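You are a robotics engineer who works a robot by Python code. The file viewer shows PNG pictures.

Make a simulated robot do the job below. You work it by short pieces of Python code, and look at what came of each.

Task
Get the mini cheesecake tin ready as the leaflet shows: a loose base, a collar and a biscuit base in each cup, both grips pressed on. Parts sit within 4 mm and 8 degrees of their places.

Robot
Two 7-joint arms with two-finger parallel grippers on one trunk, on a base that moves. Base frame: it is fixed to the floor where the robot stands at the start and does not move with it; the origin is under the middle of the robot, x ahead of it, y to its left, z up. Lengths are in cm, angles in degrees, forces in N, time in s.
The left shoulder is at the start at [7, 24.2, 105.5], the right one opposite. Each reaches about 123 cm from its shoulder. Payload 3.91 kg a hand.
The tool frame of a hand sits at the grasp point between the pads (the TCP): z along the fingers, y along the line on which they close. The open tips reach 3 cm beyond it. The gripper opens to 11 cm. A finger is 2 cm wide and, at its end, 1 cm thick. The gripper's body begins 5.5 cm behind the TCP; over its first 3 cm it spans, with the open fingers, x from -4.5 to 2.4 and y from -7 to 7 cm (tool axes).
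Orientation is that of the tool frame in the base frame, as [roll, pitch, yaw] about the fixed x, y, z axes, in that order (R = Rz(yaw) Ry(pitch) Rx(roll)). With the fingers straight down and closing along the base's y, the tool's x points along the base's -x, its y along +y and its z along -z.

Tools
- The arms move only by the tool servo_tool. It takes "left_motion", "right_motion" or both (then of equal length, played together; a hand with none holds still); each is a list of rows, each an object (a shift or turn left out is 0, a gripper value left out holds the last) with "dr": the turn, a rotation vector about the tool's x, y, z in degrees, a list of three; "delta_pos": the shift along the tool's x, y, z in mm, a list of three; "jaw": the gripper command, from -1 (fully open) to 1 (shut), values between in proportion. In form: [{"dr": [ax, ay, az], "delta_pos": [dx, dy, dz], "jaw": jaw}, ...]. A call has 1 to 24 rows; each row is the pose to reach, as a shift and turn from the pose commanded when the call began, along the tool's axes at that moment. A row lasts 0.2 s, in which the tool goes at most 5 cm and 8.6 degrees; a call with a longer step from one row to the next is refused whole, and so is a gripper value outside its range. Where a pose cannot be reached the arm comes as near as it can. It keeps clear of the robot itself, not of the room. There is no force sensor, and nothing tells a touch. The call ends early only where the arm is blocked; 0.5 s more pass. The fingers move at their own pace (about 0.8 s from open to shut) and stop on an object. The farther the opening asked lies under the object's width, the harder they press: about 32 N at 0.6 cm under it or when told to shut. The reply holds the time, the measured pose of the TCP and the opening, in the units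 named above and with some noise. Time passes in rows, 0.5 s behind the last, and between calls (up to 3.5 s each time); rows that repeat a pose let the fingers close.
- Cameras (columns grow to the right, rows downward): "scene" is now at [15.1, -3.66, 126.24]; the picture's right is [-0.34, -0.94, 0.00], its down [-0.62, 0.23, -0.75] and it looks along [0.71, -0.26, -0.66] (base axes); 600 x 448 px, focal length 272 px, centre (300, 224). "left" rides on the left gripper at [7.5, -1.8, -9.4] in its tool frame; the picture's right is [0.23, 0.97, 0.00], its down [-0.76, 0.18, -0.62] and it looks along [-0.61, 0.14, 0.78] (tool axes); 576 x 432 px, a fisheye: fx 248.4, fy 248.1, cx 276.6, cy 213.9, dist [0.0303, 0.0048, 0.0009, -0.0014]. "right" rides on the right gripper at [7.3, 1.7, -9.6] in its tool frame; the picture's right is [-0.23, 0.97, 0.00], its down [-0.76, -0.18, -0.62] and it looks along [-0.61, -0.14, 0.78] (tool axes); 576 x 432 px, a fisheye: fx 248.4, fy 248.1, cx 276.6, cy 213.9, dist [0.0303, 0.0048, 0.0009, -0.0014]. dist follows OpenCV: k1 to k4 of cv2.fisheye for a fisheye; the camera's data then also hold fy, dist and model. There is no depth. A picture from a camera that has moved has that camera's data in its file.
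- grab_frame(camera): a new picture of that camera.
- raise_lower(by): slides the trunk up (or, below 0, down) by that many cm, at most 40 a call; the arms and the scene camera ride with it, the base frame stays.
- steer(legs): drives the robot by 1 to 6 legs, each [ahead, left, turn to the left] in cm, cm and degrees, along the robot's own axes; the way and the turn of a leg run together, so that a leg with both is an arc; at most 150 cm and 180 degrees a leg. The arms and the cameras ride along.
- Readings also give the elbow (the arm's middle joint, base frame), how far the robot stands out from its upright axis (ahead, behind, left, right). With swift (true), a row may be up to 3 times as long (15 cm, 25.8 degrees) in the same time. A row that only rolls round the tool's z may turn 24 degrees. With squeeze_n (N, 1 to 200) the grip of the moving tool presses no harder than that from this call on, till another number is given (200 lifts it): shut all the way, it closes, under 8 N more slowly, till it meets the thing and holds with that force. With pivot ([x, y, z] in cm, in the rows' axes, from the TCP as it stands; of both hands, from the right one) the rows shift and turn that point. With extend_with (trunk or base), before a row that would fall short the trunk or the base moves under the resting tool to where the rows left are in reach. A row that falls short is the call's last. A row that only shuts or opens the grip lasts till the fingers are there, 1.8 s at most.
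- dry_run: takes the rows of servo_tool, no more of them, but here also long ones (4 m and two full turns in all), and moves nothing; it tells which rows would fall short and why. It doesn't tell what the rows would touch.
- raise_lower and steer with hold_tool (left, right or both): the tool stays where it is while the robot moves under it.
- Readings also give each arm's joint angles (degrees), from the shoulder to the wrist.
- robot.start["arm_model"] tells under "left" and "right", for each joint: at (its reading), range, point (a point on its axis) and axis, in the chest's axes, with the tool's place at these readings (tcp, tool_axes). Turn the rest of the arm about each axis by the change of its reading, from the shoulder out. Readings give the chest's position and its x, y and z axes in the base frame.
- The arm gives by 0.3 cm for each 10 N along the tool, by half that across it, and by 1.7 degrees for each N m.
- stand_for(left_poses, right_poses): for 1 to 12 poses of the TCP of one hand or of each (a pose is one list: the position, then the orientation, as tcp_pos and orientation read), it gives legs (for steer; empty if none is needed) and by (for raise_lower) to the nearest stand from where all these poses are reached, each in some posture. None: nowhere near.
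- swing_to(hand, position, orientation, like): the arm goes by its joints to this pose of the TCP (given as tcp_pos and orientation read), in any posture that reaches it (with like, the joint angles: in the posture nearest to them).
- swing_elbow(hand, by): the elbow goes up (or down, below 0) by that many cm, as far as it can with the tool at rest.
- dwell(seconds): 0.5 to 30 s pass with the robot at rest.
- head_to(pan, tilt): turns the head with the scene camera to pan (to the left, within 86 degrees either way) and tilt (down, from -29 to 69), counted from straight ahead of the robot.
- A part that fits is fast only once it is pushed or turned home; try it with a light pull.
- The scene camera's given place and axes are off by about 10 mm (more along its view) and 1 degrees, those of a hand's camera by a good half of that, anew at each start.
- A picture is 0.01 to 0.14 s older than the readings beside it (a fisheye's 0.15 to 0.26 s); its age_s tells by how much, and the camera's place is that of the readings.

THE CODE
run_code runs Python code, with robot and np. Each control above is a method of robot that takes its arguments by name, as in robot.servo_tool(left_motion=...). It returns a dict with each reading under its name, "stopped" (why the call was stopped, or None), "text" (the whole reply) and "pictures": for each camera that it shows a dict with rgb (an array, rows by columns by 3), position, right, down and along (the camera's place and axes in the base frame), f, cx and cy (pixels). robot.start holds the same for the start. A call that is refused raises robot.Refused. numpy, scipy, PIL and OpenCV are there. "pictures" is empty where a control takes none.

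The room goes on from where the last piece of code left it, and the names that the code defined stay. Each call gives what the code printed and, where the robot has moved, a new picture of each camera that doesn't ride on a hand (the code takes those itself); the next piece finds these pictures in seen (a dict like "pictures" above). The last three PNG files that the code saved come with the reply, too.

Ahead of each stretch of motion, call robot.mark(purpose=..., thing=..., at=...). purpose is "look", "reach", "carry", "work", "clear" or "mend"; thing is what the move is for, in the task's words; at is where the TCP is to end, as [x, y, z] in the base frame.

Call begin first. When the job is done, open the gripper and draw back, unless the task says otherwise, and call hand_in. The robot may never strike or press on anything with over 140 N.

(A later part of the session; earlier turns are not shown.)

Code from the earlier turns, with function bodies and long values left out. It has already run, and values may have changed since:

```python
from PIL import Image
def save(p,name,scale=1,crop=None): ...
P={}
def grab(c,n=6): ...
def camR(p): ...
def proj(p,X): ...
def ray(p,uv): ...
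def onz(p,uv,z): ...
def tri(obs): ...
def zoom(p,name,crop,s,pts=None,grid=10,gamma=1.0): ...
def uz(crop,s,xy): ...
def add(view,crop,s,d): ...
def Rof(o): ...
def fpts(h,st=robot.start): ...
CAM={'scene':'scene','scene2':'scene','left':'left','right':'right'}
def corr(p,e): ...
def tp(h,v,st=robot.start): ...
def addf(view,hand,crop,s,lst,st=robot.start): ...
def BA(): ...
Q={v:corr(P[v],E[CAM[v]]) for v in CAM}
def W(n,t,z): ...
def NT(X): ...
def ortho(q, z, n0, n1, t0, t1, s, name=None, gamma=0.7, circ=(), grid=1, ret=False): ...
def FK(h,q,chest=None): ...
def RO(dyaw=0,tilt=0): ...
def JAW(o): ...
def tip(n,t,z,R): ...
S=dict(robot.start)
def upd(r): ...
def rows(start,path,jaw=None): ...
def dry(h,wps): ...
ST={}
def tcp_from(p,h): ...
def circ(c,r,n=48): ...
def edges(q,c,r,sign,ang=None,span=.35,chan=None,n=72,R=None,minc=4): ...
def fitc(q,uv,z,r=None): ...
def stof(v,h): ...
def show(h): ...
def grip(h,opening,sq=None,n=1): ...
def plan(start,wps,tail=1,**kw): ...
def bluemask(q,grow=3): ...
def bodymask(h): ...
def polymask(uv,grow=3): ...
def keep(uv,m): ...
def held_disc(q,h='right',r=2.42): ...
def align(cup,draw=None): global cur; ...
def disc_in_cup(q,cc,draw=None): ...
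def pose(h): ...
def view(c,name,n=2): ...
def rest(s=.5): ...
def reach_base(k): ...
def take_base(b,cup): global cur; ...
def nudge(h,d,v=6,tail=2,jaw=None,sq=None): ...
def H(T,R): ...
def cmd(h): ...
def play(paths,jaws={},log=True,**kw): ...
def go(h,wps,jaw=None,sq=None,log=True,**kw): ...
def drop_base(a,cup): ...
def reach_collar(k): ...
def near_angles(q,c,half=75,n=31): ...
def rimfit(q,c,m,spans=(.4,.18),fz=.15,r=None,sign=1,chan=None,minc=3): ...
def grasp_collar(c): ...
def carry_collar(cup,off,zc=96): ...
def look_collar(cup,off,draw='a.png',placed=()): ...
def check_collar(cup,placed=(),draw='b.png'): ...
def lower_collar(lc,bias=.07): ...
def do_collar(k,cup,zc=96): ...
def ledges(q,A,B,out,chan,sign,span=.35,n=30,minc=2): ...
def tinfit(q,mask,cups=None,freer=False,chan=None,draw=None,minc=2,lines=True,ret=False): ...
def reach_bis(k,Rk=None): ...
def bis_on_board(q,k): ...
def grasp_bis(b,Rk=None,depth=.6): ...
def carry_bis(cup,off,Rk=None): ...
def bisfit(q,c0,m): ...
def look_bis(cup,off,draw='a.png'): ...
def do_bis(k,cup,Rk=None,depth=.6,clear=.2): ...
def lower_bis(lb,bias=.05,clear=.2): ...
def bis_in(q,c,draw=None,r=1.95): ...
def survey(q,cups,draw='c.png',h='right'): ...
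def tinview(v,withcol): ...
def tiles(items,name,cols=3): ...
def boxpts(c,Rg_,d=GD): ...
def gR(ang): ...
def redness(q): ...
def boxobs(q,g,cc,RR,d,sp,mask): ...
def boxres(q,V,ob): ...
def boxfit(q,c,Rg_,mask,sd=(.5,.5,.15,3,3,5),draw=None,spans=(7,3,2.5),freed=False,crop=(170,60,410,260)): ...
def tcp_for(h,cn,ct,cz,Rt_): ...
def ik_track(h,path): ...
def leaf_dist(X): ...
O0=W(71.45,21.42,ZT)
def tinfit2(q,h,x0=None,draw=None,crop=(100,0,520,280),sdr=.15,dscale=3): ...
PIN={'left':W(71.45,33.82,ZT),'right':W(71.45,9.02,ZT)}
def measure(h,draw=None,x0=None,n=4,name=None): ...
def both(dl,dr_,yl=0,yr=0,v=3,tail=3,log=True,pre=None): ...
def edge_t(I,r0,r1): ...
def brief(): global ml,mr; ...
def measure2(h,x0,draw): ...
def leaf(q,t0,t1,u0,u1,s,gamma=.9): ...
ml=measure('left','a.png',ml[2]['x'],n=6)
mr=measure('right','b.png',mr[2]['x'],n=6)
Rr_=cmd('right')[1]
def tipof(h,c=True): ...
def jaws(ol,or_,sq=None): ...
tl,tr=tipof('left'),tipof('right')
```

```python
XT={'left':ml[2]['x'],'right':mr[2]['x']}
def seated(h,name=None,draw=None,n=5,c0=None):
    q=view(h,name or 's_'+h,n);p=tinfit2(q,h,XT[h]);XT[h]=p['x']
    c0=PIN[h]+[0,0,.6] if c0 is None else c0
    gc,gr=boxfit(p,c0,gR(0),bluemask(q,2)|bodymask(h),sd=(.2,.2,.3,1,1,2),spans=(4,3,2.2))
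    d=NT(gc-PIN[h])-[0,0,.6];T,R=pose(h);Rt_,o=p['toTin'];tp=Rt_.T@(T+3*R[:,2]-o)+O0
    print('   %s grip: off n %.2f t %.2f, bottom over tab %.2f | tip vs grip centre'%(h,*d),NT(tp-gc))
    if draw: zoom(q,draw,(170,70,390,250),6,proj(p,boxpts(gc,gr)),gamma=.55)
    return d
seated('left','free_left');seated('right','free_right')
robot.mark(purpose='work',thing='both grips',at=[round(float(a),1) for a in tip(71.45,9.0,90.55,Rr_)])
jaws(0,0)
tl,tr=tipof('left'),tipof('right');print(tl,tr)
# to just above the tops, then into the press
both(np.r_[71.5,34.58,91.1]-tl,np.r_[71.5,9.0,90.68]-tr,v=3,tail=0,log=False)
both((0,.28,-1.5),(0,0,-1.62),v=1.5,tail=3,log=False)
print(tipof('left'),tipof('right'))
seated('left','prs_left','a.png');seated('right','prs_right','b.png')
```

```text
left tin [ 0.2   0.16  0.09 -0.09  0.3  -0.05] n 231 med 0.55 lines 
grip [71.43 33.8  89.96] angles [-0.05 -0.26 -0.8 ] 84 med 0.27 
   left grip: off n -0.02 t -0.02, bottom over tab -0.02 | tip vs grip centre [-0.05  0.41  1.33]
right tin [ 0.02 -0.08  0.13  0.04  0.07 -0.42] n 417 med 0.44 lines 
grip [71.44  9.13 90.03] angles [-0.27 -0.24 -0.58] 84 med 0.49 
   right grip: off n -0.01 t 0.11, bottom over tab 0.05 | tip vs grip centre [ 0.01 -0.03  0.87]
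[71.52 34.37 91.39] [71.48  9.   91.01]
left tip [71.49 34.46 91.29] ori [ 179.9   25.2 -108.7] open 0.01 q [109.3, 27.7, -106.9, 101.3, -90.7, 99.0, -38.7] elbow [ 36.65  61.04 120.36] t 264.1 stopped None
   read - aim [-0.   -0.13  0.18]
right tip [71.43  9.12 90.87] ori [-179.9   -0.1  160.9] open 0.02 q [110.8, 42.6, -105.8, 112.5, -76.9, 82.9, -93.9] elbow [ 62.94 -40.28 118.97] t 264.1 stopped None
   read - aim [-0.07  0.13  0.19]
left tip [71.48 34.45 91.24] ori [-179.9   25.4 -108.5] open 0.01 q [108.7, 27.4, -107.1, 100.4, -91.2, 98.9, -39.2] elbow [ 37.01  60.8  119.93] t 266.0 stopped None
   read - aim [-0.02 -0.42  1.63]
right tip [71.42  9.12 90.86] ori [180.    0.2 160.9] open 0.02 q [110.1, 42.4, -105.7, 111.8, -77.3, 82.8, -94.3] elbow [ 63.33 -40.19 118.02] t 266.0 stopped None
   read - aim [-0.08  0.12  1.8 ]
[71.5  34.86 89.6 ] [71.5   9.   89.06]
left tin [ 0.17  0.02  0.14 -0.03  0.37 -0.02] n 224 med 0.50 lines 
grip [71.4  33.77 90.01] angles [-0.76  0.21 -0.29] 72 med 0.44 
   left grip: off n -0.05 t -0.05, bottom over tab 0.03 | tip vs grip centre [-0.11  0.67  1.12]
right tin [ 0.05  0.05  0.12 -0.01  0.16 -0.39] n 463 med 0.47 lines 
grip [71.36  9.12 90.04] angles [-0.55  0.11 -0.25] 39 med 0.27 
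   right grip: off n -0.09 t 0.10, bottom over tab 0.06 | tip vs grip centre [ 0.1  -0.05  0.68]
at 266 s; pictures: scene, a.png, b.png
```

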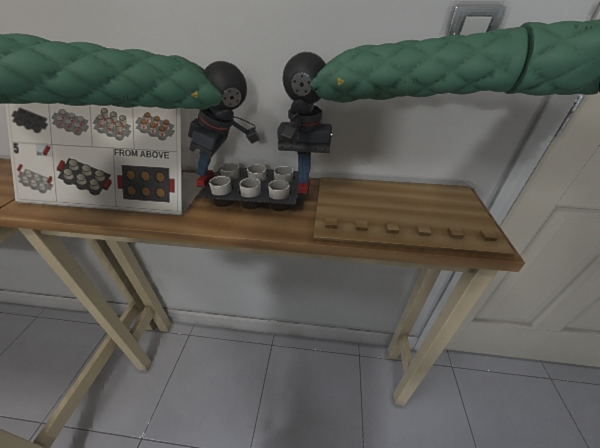

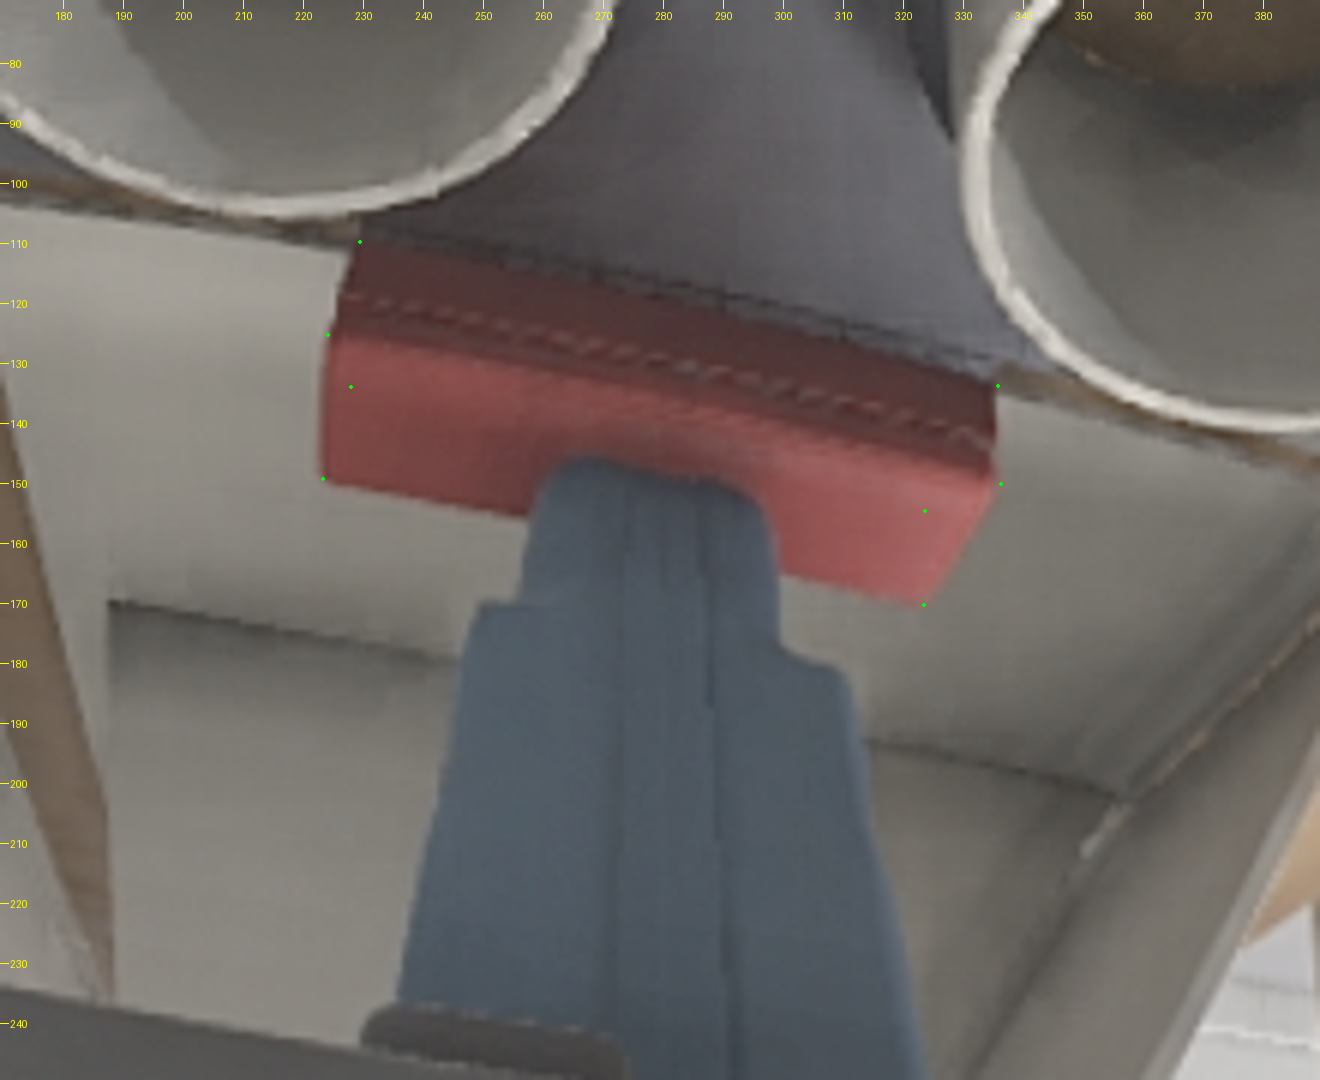

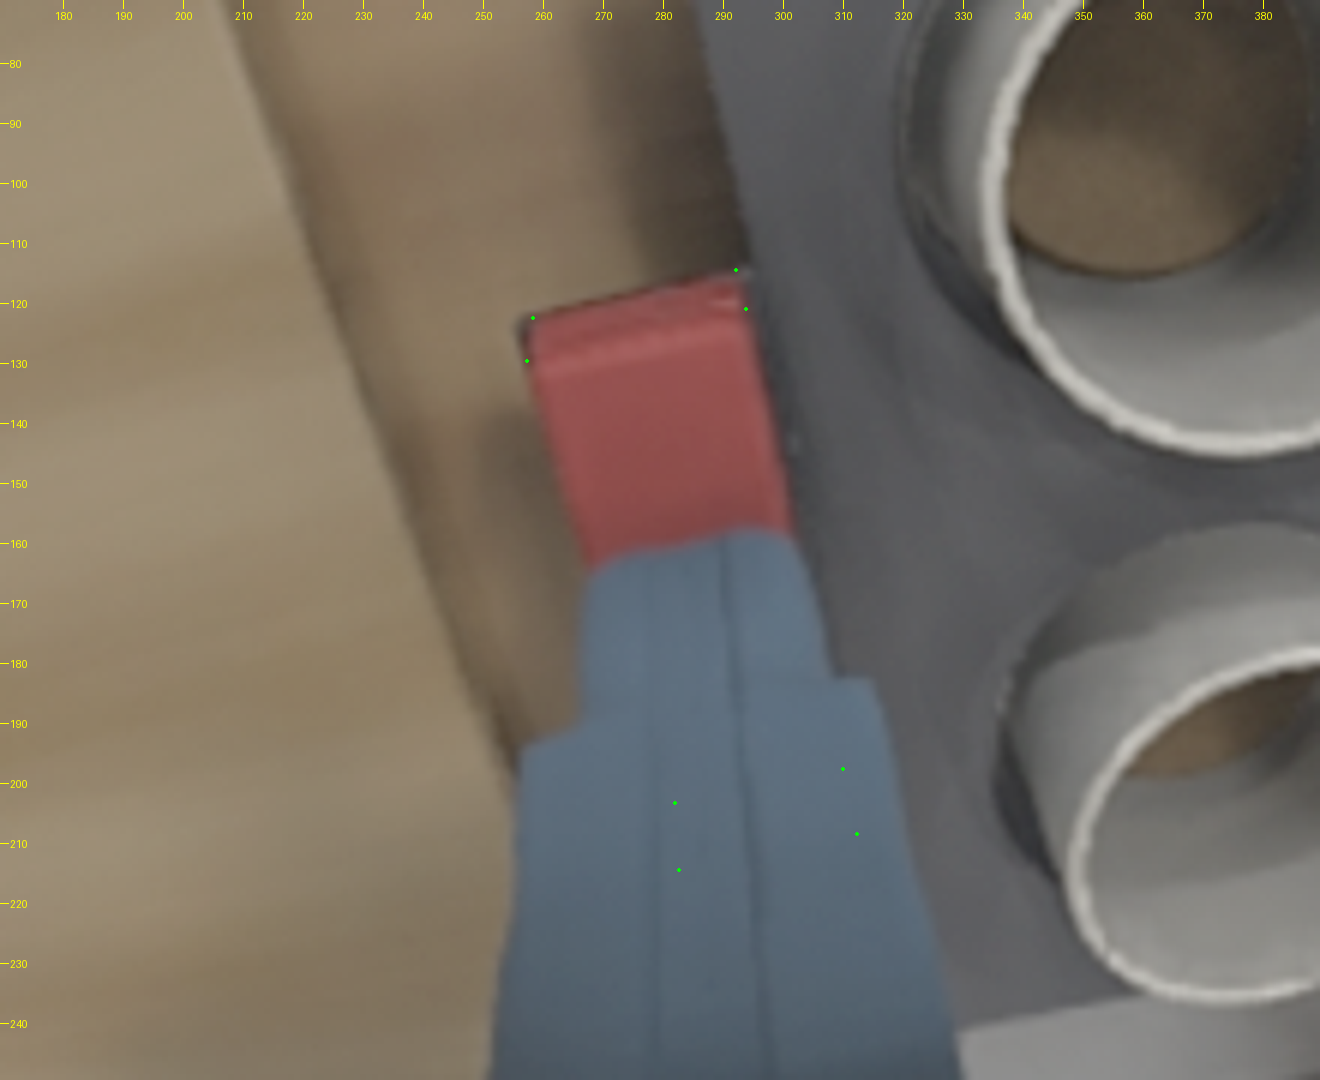

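```python
tl,tr=tipof('left'),tipof('right')
robot.mark(purpose='work',thing='both grips',at=[round(float(a),1) for a in tip(71.45,9.1,90.2,Rr_)])
both(np.r_[71.5,34.5,91.55]-tl,np.r_[71.48,9.08,91.15]-tr,v=4,tail=0,log=False)
jaws(6.8,2.8)
seated('left','after_left');seated('right','after_right')
tl,tr=tipof('left'),tipof('right')
both(np.r_[71.53,34.25,90.45]-tl,np.r_[71.47,9.1,90.05]-tr,v=4,tail=1)
r=jaws(5.0,1.0,1);print(S['left_opening'],S['right_opening'],S['time_s'])
seated('left','pin_left','a.png');seated('right','pin_right','b.png')
```

```text
left tip [71.49 34.53 91.47] ori [ 179.8   25.1 -108.7] open 0.01 q [109.3, 27.7, -106.6, 101.1, -90.7, 99.4, -38.9] elbow [ 36.62  61.21 120.07] t 268.0 stopped None
   read - aim [-0.01  0.02 -0.08]
right tip [71.58  9.01 91.16] ori [180.   -0.1 160.9] open 0.02 q [110.6, 42.7, -105.1, 112.5, -77.0, 83.5, -93.9] elbow [ 62.81 -40.63 118.71] t 268.0 stopped None
   read - aim [ 0.11 -0.07  0.01]
left tin [ 0.09  0.17  0.12 -0.13  0.25 -0.03] n 227 med 0.58 lines 
grip [71.41 33.84 89.94] angles [-0.46  0.04 -0.51] 84 med 0.29 
   left grip: off n -0.04 t 0.02, bottom over tab -0.04 | tip vs grip centre [-0.04  0.56  1.51]
right tin [ 0.07 -0.01  0.22  0.13  0.17 -0.35] n 429 med 0.48 lines 
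grip [71.37  9.13 90.08] angles [-0.81 -0.36 -0.68] 84 med 0.44 
   right grip: off n -0.08 t 0.11, bottom over tab 0.10 | tip vs grip centre [ 0.17 -0.02  0.92]
left tip [71.62 34.22 90.33] ori [-180.    25.  -108.6] open 6.77 q [108.7, 27.6, -106.7, 101.4, -91.2, 98.9, -38.3] elbow [ 37.08  60.93 119.66] t 270.9 stopped None
   read - aim [ 0.09 -0.03 -0.12]
right tip [71.47  8.99 90.03] ori [179.9   0.  161. ] open 2.8 q [110.6, 42.6, -106.2, 112.7, -77.3, 82.4, -93.8] elbow [ 62.99 -40.62 118.36] t 270.9 stopped None
   read - aim [ 0.   -0.12 -0.02]
6.0 1.94 272.6
left tin [ 0.22  0.16 -0.04 -0.02  0.19 -0.  ] n 248 med 0.47 lines 
grip [71.43 33.83 89.95] angles [ 0.37 -0.01 -0.37] 84 med 0.44 
   left grip: off n -0.02 t 0.01, bottom over tab -0.03 | tip vs grip centre [-0.02  0.24  0.46]
right tin [ 0.03 -0.05  0.1   0.11  0.08 -0.23] n 415 med 0.48 lines 
grip [71.38  9.13 90.06] angles [ 0.21 -0.4  -0.2 ] 55 med 0.46 
   right grip: off n -0.07 t 0.11, bottom over tab 0.08 | tip vs grip centre [ 0.12 -0.06 -0.12]
at 273 s; pictures: scene, a.png, b.png
```

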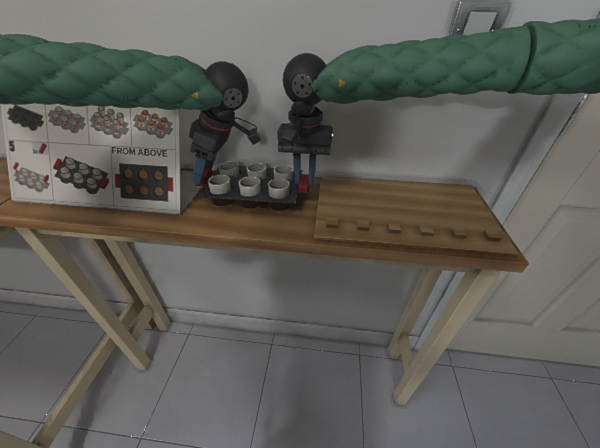

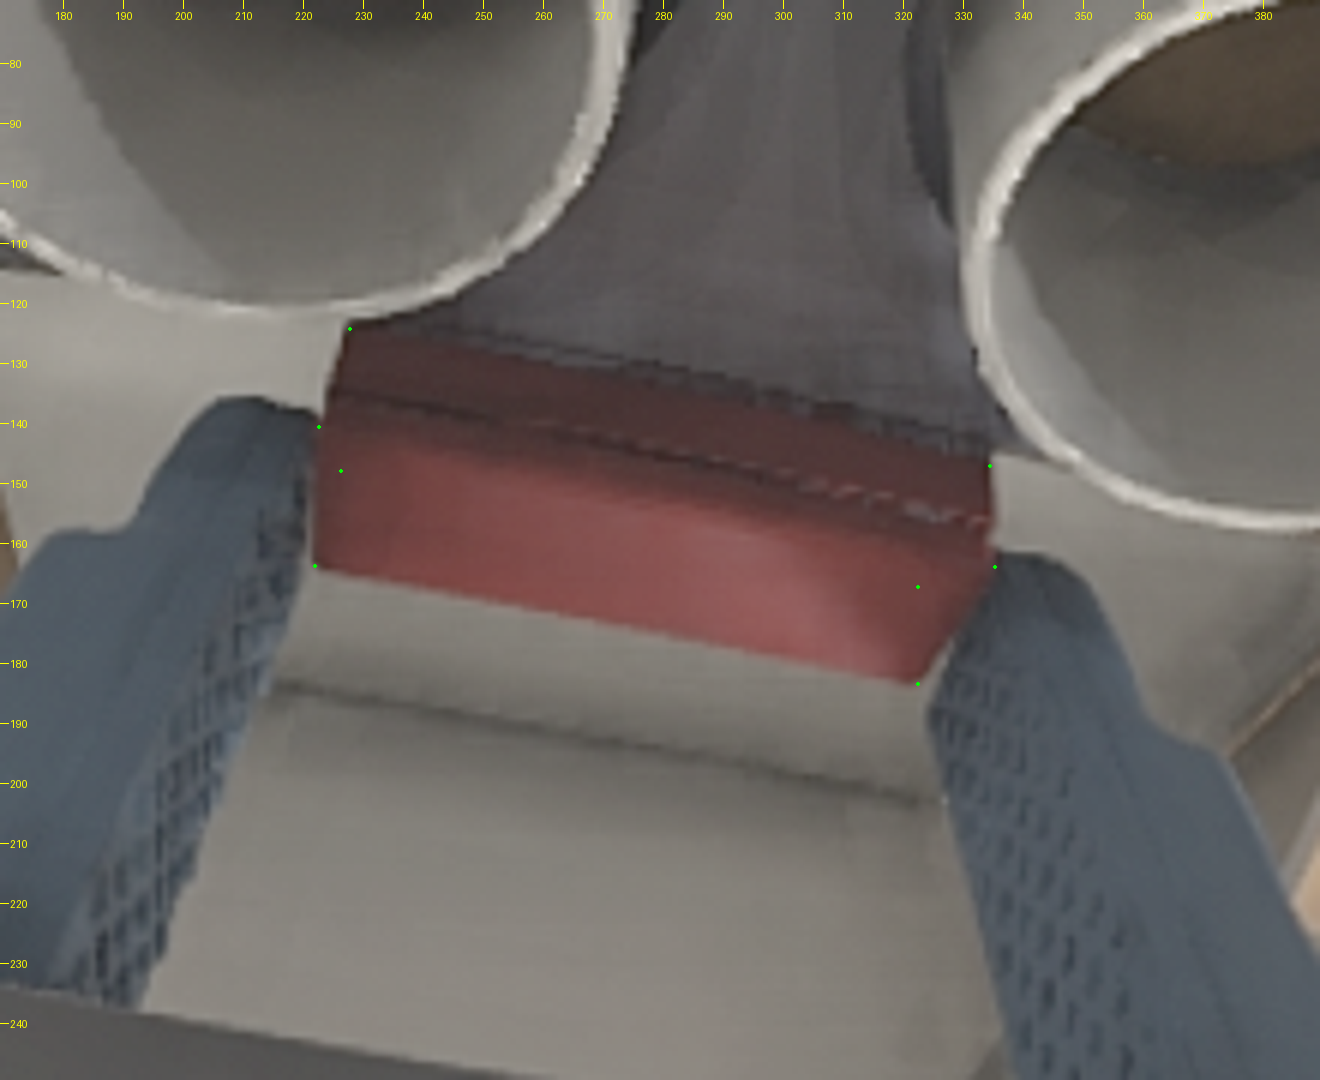

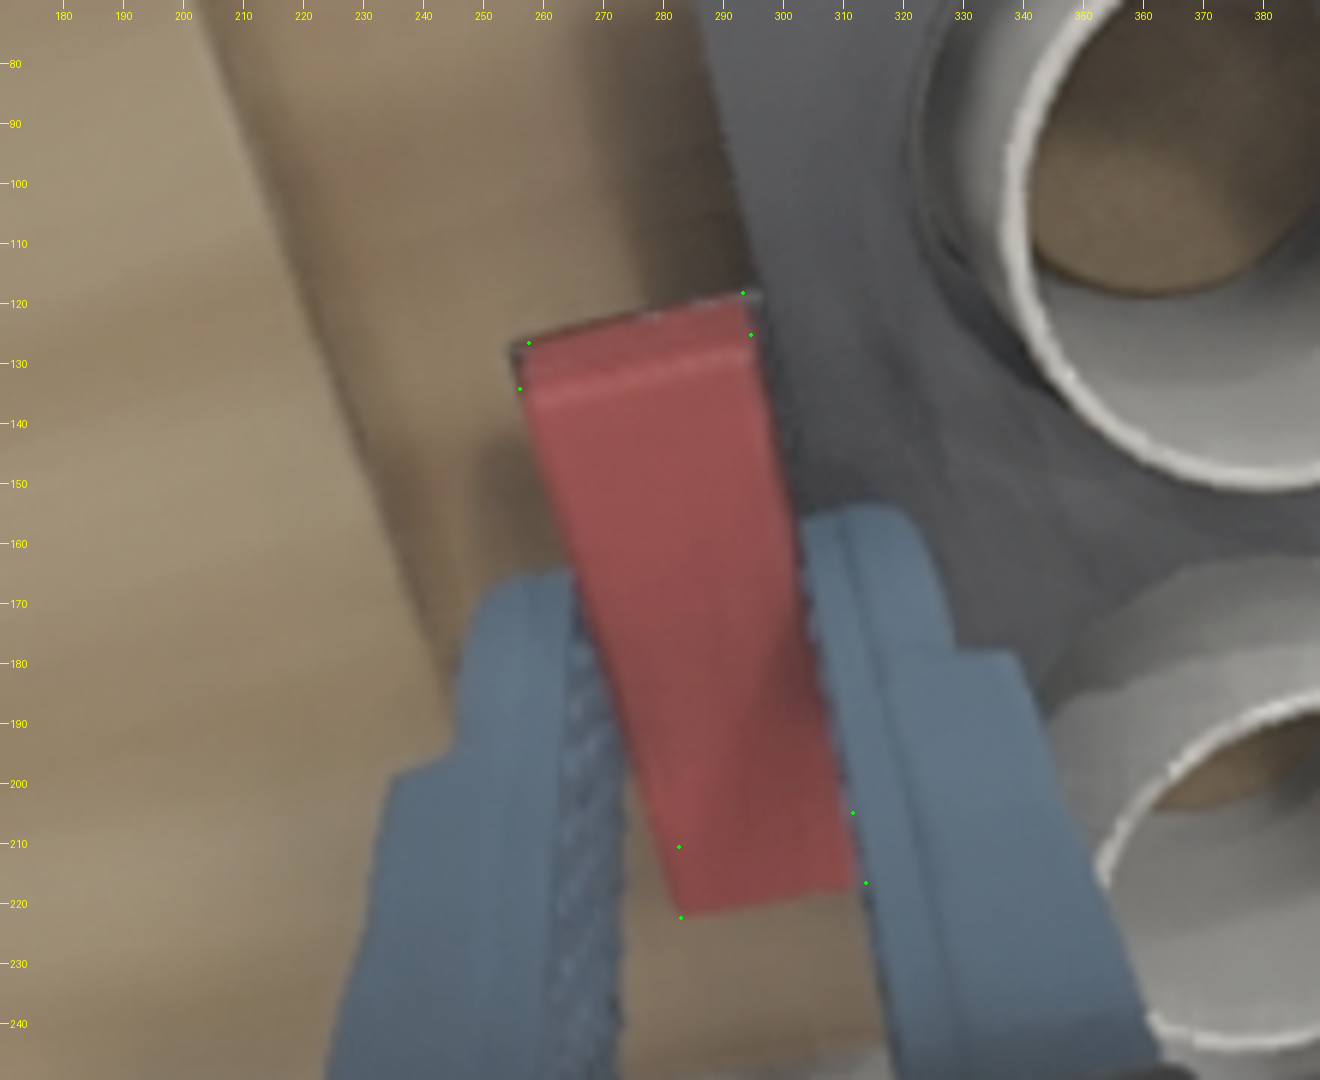

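```python
print(S['left_opening'],S['right_opening'])
both((0,0,.35),(0,0,.35),v=1,tail=2,log=False)
seated('left','pull_left','a.png',c0=PIN['left']+[0,0,.75]);seated('right','pull_right','b.png',c0=PIN['right']+[0,0,.75])
```

```text
6.0 1.94
left tip [71.43 34.28 90.82] ori [ 179.7   25.1 -108.7] open 6.0 q [108.8, 27.5, -106.6, 101.3, -90.9, 99.3, -38.5] elbow [ 37.06  60.79 119.8 ] t 273.5 stopped None
   read - aim [-0.1   0.03  0.04]
right tip [71.5   9.13 90.47] ori [179.9   0.  161. ] open 1.95 q [110.7, 42.6, -105.9, 112.6, -77.2, 82.6, -93.8] elbow [ 62.9  -40.54 118.86] t 273.5 stopped None
   read - aim [0.02 0.03 0.07]
left tin [0.08 0.22 0.09 0.01 0.19 0.16] n 241 med 0.48 lines 
grip [71.39 33.79 90.29] angles [ 1.44  0.04 -0.53] 84 med 0.60 
   left grip: off n -0.06 t -0.03, bottom over tab 0.31 | tip vs grip centre [-0.01  0.27  0.45]
right tin [ 0.03  0.01  0.16  0.03  0.2  -0.19] n 421 med 0.47 lines 
grip [71.4   9.18 90.34] angles [ 0.2  -0.27 -0.31] 55 med 0.25 
   right grip: off n -0.05 t 0.16, bottom over tab 0.36 | tip vs grip centre [ 0.11 -0.06 -0.05]
at 274 s; pictures: scene, a.png, b.png
```

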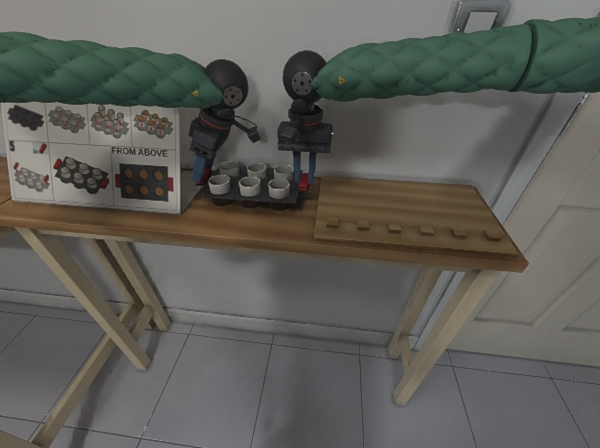

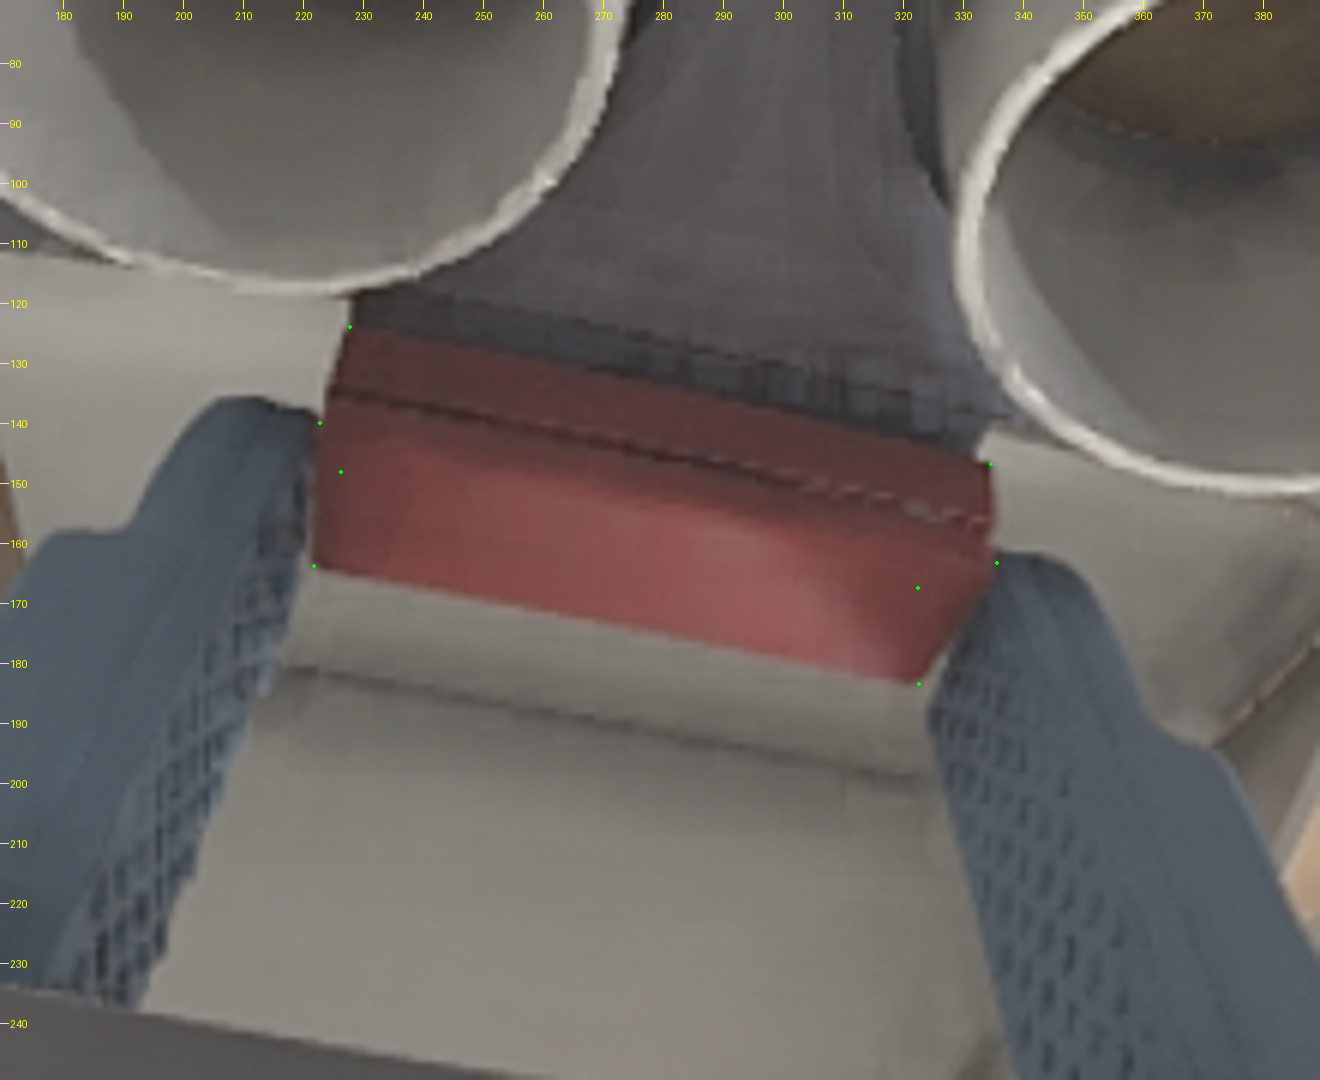

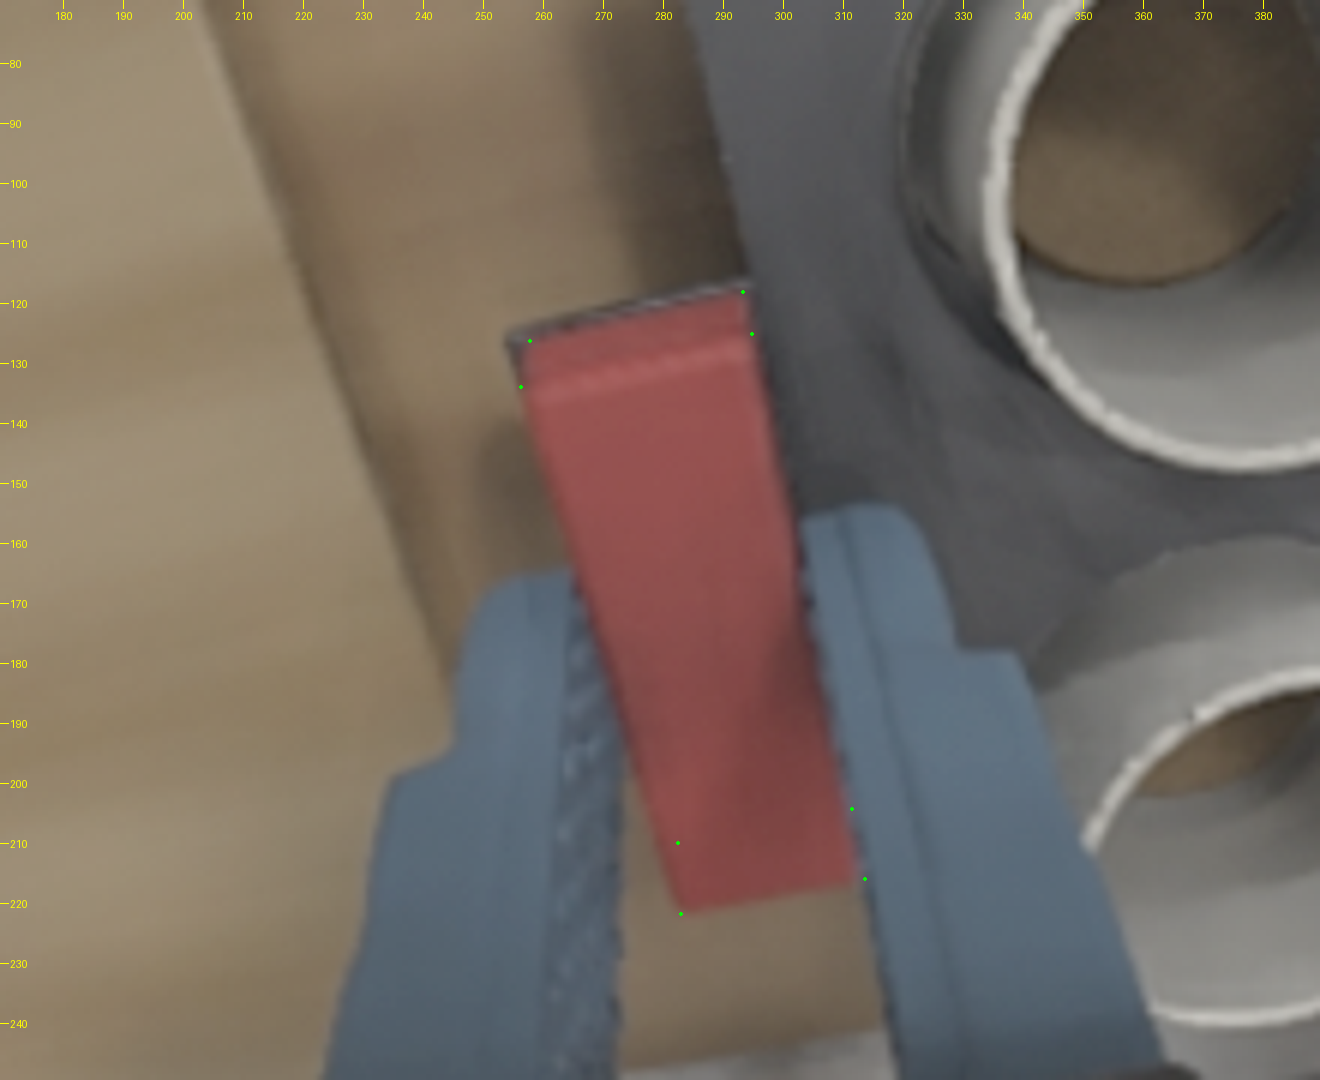

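```python
print(list(P.keys()))
import glob,os
print(sorted(glob.glob('*.png'),key=os.path.getmtime))
for k in list(P.keys())[:25]: print(k,CAM.get(k),NT(P[k]['position']),ST[k]['time_s'] if k in ST else None)
```

```text
['scene', 'left', 'right', 'scene2', 'r1', 'l1', 's1', 'r2', 's2', 'r3', 'r4', 'l4', 's4', 'tmp', 'l5', 'r6', 'rel_BR', 'rel_BM', 'rel_BL', 'rel_FL', 'rel_FM', 'col_r1', 'chk_BL', 'col_r2', 'chk_BM', 'col_r3', 'chk_BR', 'col_r4', 'chk_FL', 'col_r5', 'chk_FM', 'col_r6', 'chk_FR', 'bis_k1', 'bisg', 'tmpb', 'brel_BL', 'bis_k2', 'brel_FL', 'bis_k3', 'brel_FM', 'bis_k4', 'brel_FR', 'bis_k5', 'brel_BM', 'bis_k6', 'brel_BR', 'g2h', 'g2g', 'g1h', 'g2t', 'g1g', 'g1t', 'm_left', 'm_right', 'cur_left', 'cur_right', 'cur_scene', 'rel_g_left', 'rel_g_right', 'free_left', 'free_right', 'prs_left', 'prs_right', 'after_left', 'after_right', 'pin_left', 'pin_right', 'pull_left', 'pull_right']
['l.png', 'r.png', 's.png', 'left.png', 'right.png', 'cur_left.png', 'cur_right.png', 'cur_scene.png', 'c.png', 'a.png', 'b.png']
scene scene [ 15.48   1.31 126.24] None
left left [ 61.47  25.16 121.36] None
right right [ 64.41 -30.98 126.9 ] None
scene2 scene [ 14.62   7.14 128.08] None
r1 right [ 54.12 -32.89 108.98] 5.7
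l1 left [ 37.87  37.46 111.1 ] 5.7
s1 scene [ 15.09   2.78 126.03] 5.7
r2 right [ 54.08 -32.84  99.92] 7.3
s2 scene [ 15.1    2.77 126.03] 7.3
r3 right [ 54.18 -32.98  99.93] 8.9
r4 right [ 61.03  16.29 103.82] 13.3
l4 left [ 37.86  37.69 111.08] 13.3
s4 scene [ 15.33   3.18 126.33] 13.3
tmp scene [ 15.65   2.99 125.41] 253.1
l5 left [ 37.84  37.71 111.04] 25.7
r6 right [ 60.84  16.12 102.1 ] 15.0
rel_BR right [ 67.75  16.21 102.13] 28.0
rel_BM right [ 67.73  23.26 102.31] 42.1
rel_BL right [ 67.85  30.15 102.43] 54.6
rel_FL right [ 60.83  30.17 102.54] 67.0
rel_FM right [ 60.71  23.2  102.41] 77.6
col_r1 right [ 67.4    3.7  103.49] 80.9
chk_BL right [ 65.04  30.35 100.63] 89.1
col_r2 right [ 67.33  -2.47 103.42] 92.8
chk_BM right [ 64.87  23.09 100.5 ] 100.6
at 274 s; pictures: none, as the robot has not moved
```

```python
Image.fromarray(P['l5']['rgb']).resize((1440,1080),Image.BICUBIC).save('a.png')
Image.fromarray(P['g2h']['rgb']).resize((1440,1080),Image.BICUBIC).save('b.png')
Image.fromarray(P['g1h']['rgb']).resize((1440,1080),Image.BICUBIC).save('c.png')
for k in ('g2h','g2g','g1h','g2t','g1g','g1t'): print(k,CAM[k],NT(P[k]['position']),ST[k]['time_s'])
```

```text
g2h right [ 56.24  13.59 101.45] 230.4
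g2g right [56.16 13.63 99.19] 232.6
g1h left [47.83 26.57 96.62] 237.0
g2t right [ 64.16  10.75 103.83] 243.3
g1g left [47.71 26.7  94.62] 238.9
g1t left [73.06 21.92 99.35] 243.3
at 274 s; pictures: a.png, b.png, c.png
```

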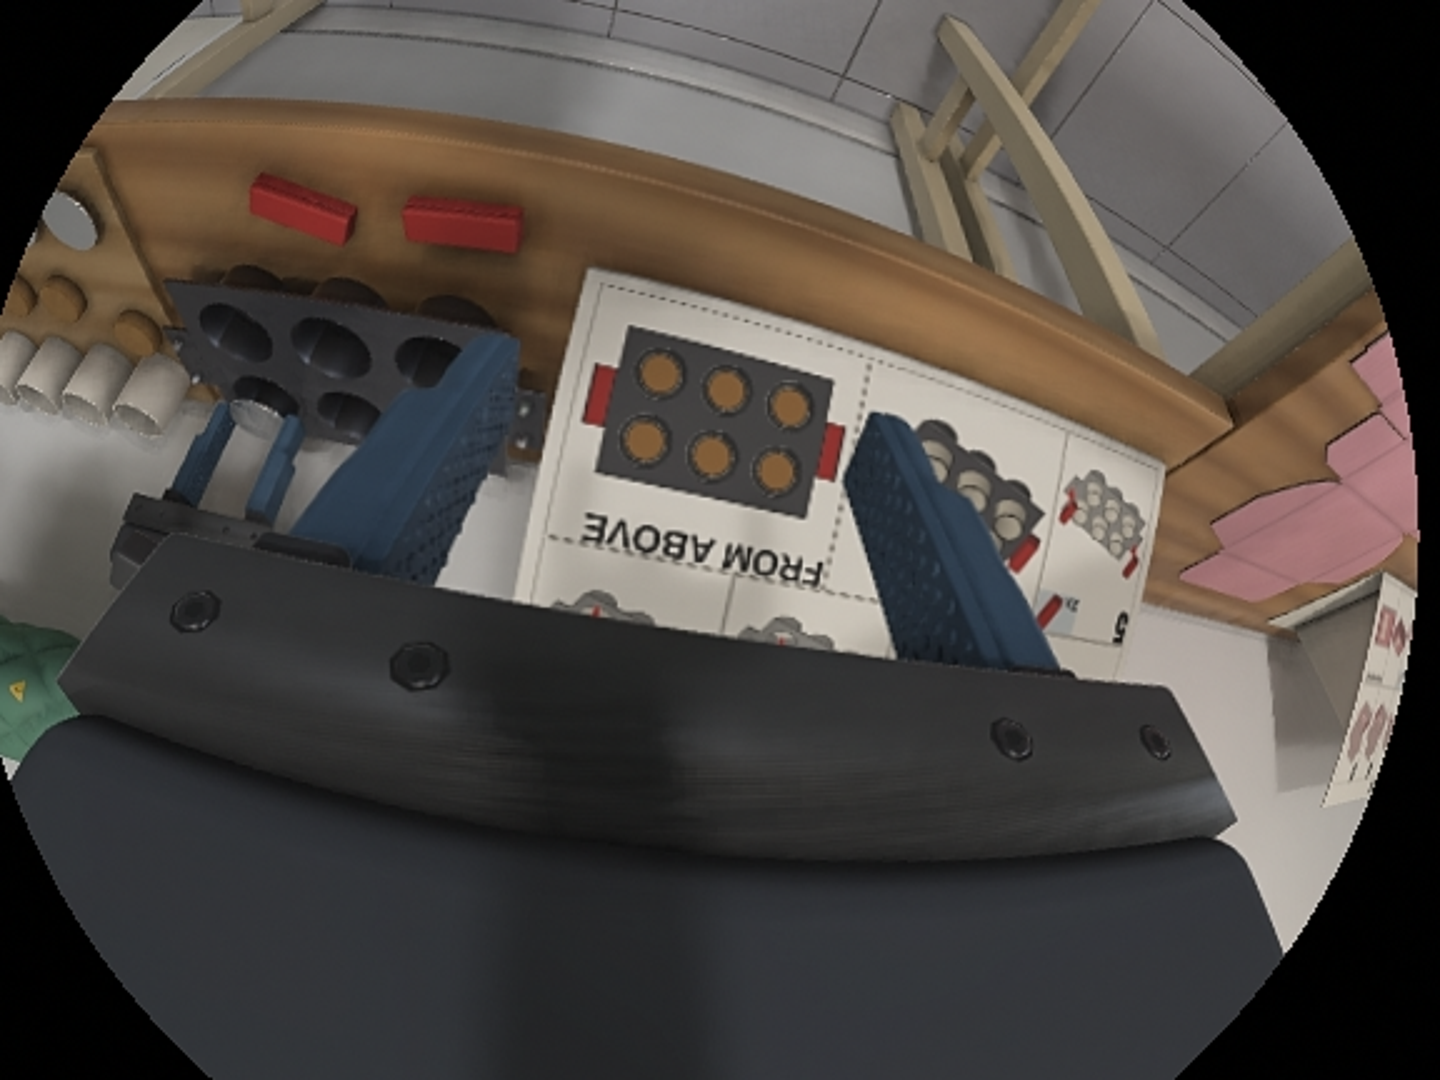

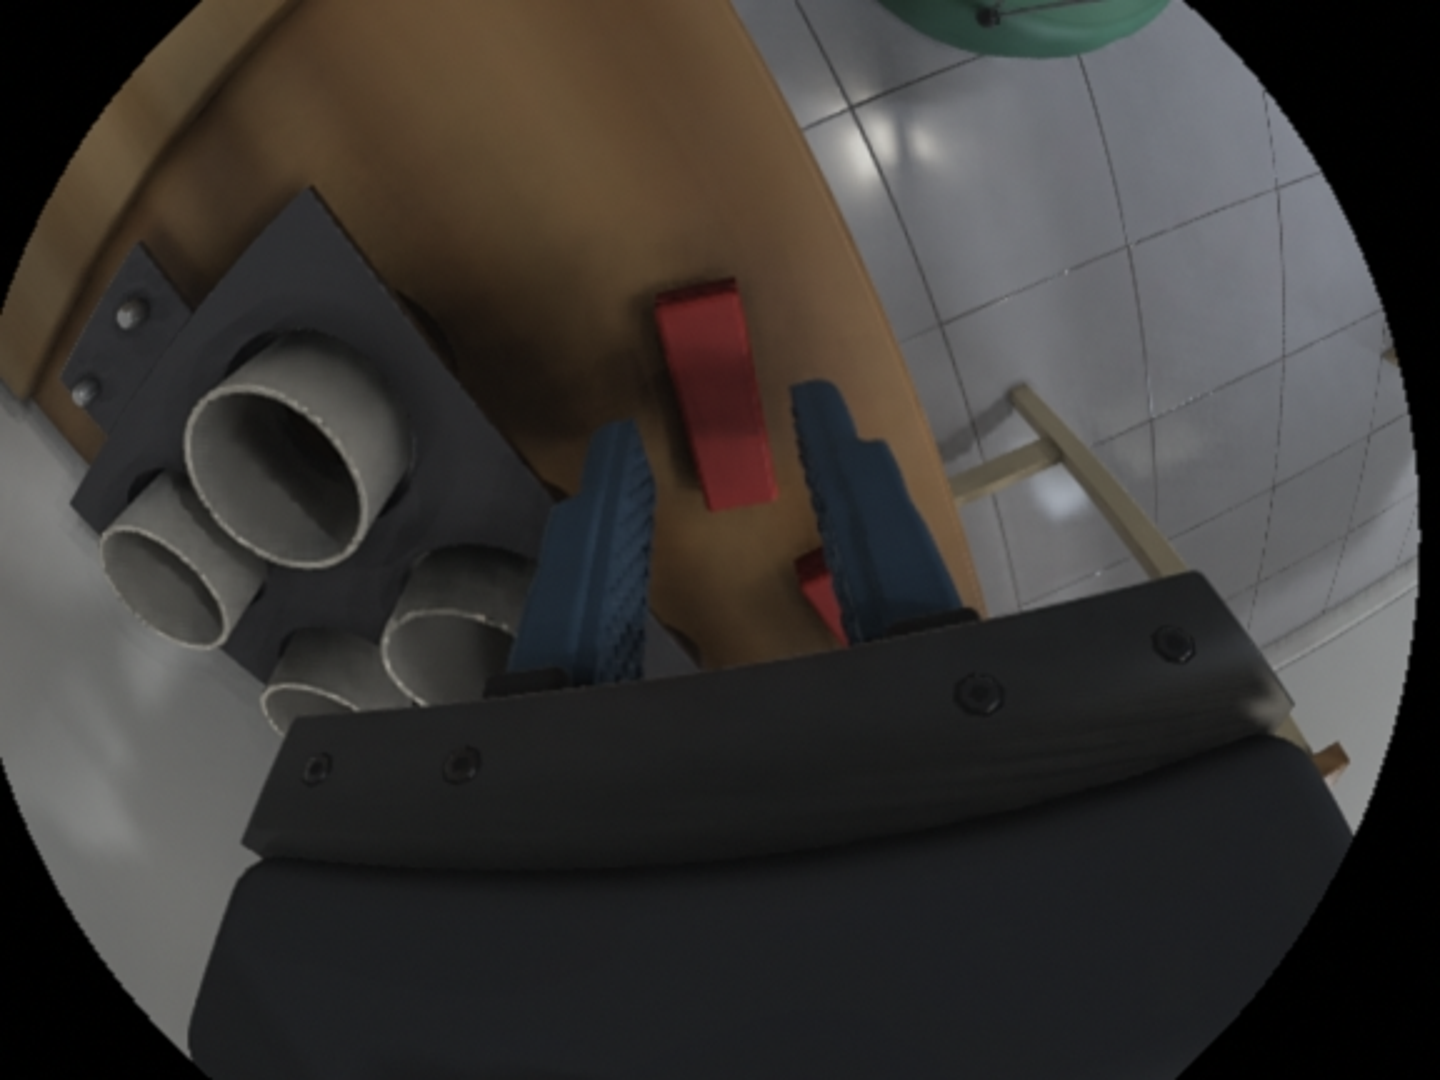

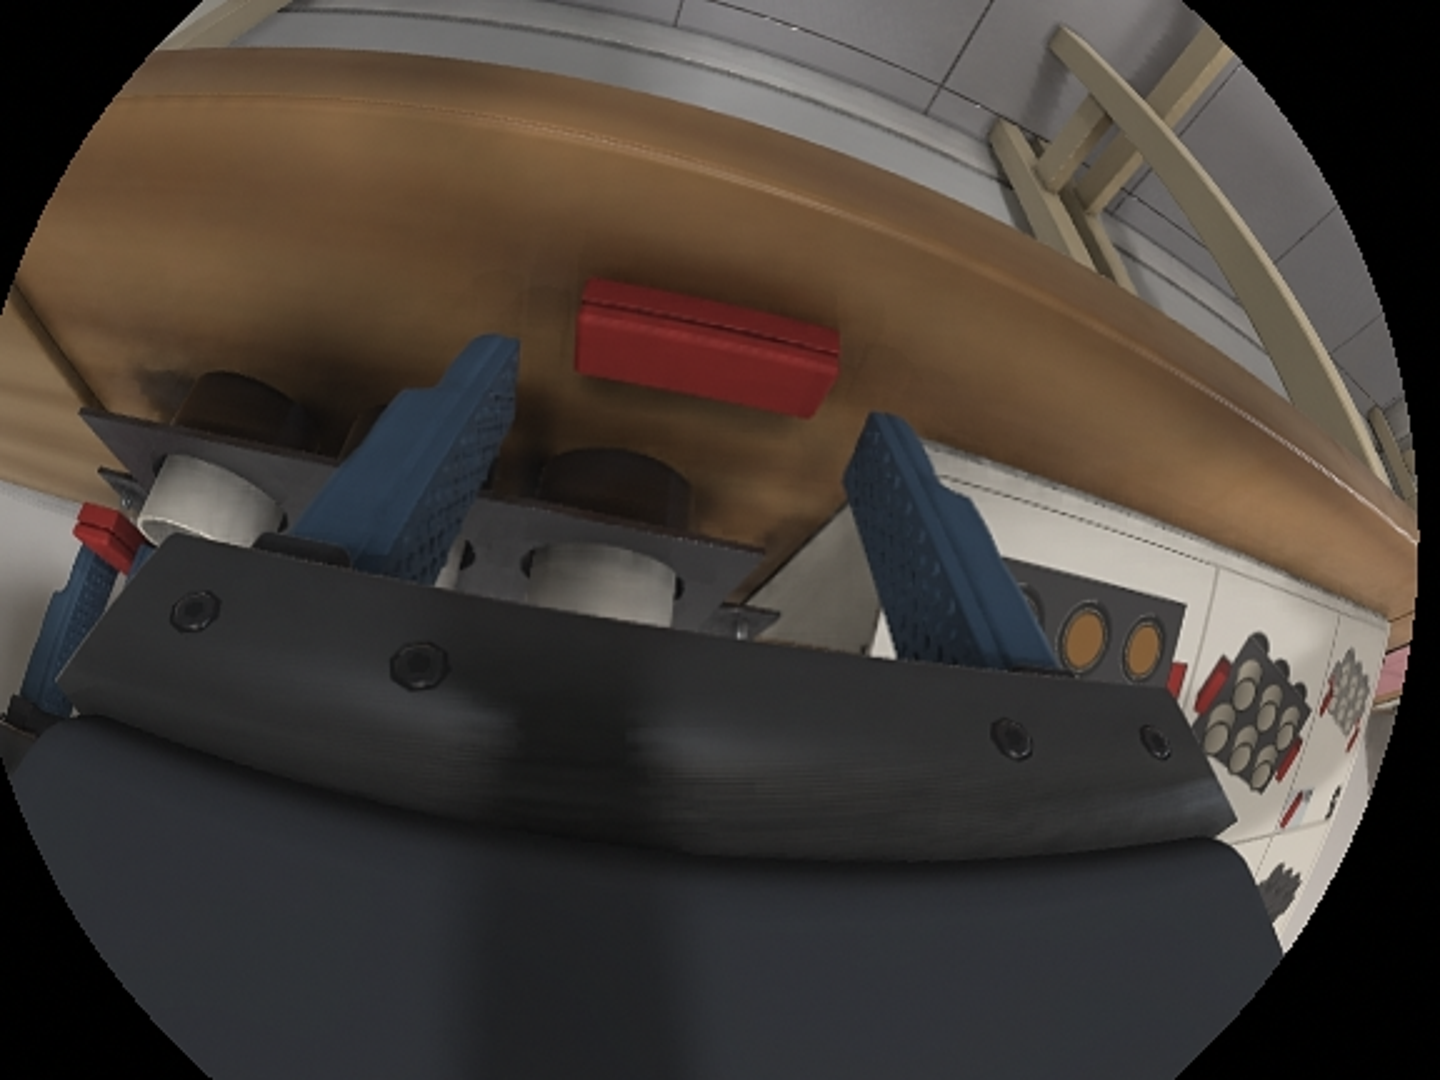

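```python
robot.mark(purpose='mend',thing='both grips',at=[round(float(a),1) for a in tip(71.5,8.95,91.1,Rr_)])
both((.04,.03,-.34),(.05,-.16,-.36),v=2,tail=1,log=False)
seated('left','set_left');seated('right','set_right')
jaws(6.8,2.8,200)
tl,tr=tipof('left'),tipof('right');print(tl,tr)
both((0,.3,1.05),(0,0,1.05),v=5,tail=1)
seated('left','free2_left','a.png');seated('right','free2_right','b.png')
```

```text
left tip [71.59 34.19 90.34] ori [-179.8   25.3 -108.6] open 6.0 q [108.6, 27.5, -106.7, 101.4, -91.4, 99.0, -38.2] elbow [ 36.94  60.97 119.51] t 274.7 stopped None
   read - aim [-0.01 -0.09 -0.11]
right tip [71.51  9.   89.97] ori [179.8   0.1 161. ] open 1.95 q [110.4, 42.7, -106.0, 112.8, -77.5, 82.3, -93.8] elbow [ 62.92 -40.44 118.26] t 274.7 stopped None
   read - aim [-0.01  0.06 -0.07]
left tin [ 0.16  0.07 -0.08  0.04 -0.02  0.04] n 241 med 0.47 lines 
grip [71.45 33.88 89.96] angles [ 0.02 -0.42 -0.92] 84 med 0.39 
   left grip: off n 0.00 t 0.06, bottom over tab -0.02 | tip vs grip centre [-0.02  0.25  0.44]
right tin [ 0.06 -0.   -0.01  0.08  0.06 -0.19] n 413 med 0.43 lines 
grip [71.36  9.07 90.08] angles [-0.05 -0.37 -0.3 ] 53 med 0.26 
   right grip: off n -0.09 t 0.05, bottom over tab 0.10 | tip vs grip centre [ 0.14 -0.06 -0.09]
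[71.58 34.27 90.44] [71.52  8.93 90.04]
left tip [71.51 34.65 91.47] ori [-179.9   24.9 -108.6] open 6.79 q [109.4, 27.9, -106.9, 101.2, -90.6, 98.8, -38.8] elbow [ 36.3   61.11 120.29] t 276.5 stopped None
   read - aim [-0.08  0.08 -0.02]
right tip [71.53  8.96 91.11] ori [179.8   0.  161. ] open 2.79 q [110.8, 42.9, -105.5, 112.6, -76.9, 83.0, -94.1] elbow [ 62.99 -40.73 118.6 ] t 276.5 stopped None
   read - aim [0.   0.01 0.02]
left tin [ 0.08  0.26  0.05 -0.1   0.24  0.03] n 228 med 0.50 lines 
grip [71.46 33.86 89.94] angles [-0.47 -0.09 -0.65] 84 med 0.32 
   left grip: off n 0.01 t 0.04, bottom over tab -0.04 | tip vs grip centre [-0.03  0.52  1.51]
right tin [ 0.11  0.03  0.03  0.01  0.18 -0.3 ] n 335 med 0.44 lines 
grip [71.38  9.07 90.01] angles [ 0.05 -1.56 -0.08] 84 med 0.36 
   right grip: off n -0.07 t 0.05, bottom over tab 0.03 | tip vs grip centre [ 0.09 -0.14  1.06]
at 276 s; pictures: scene, a.png, b.png
```

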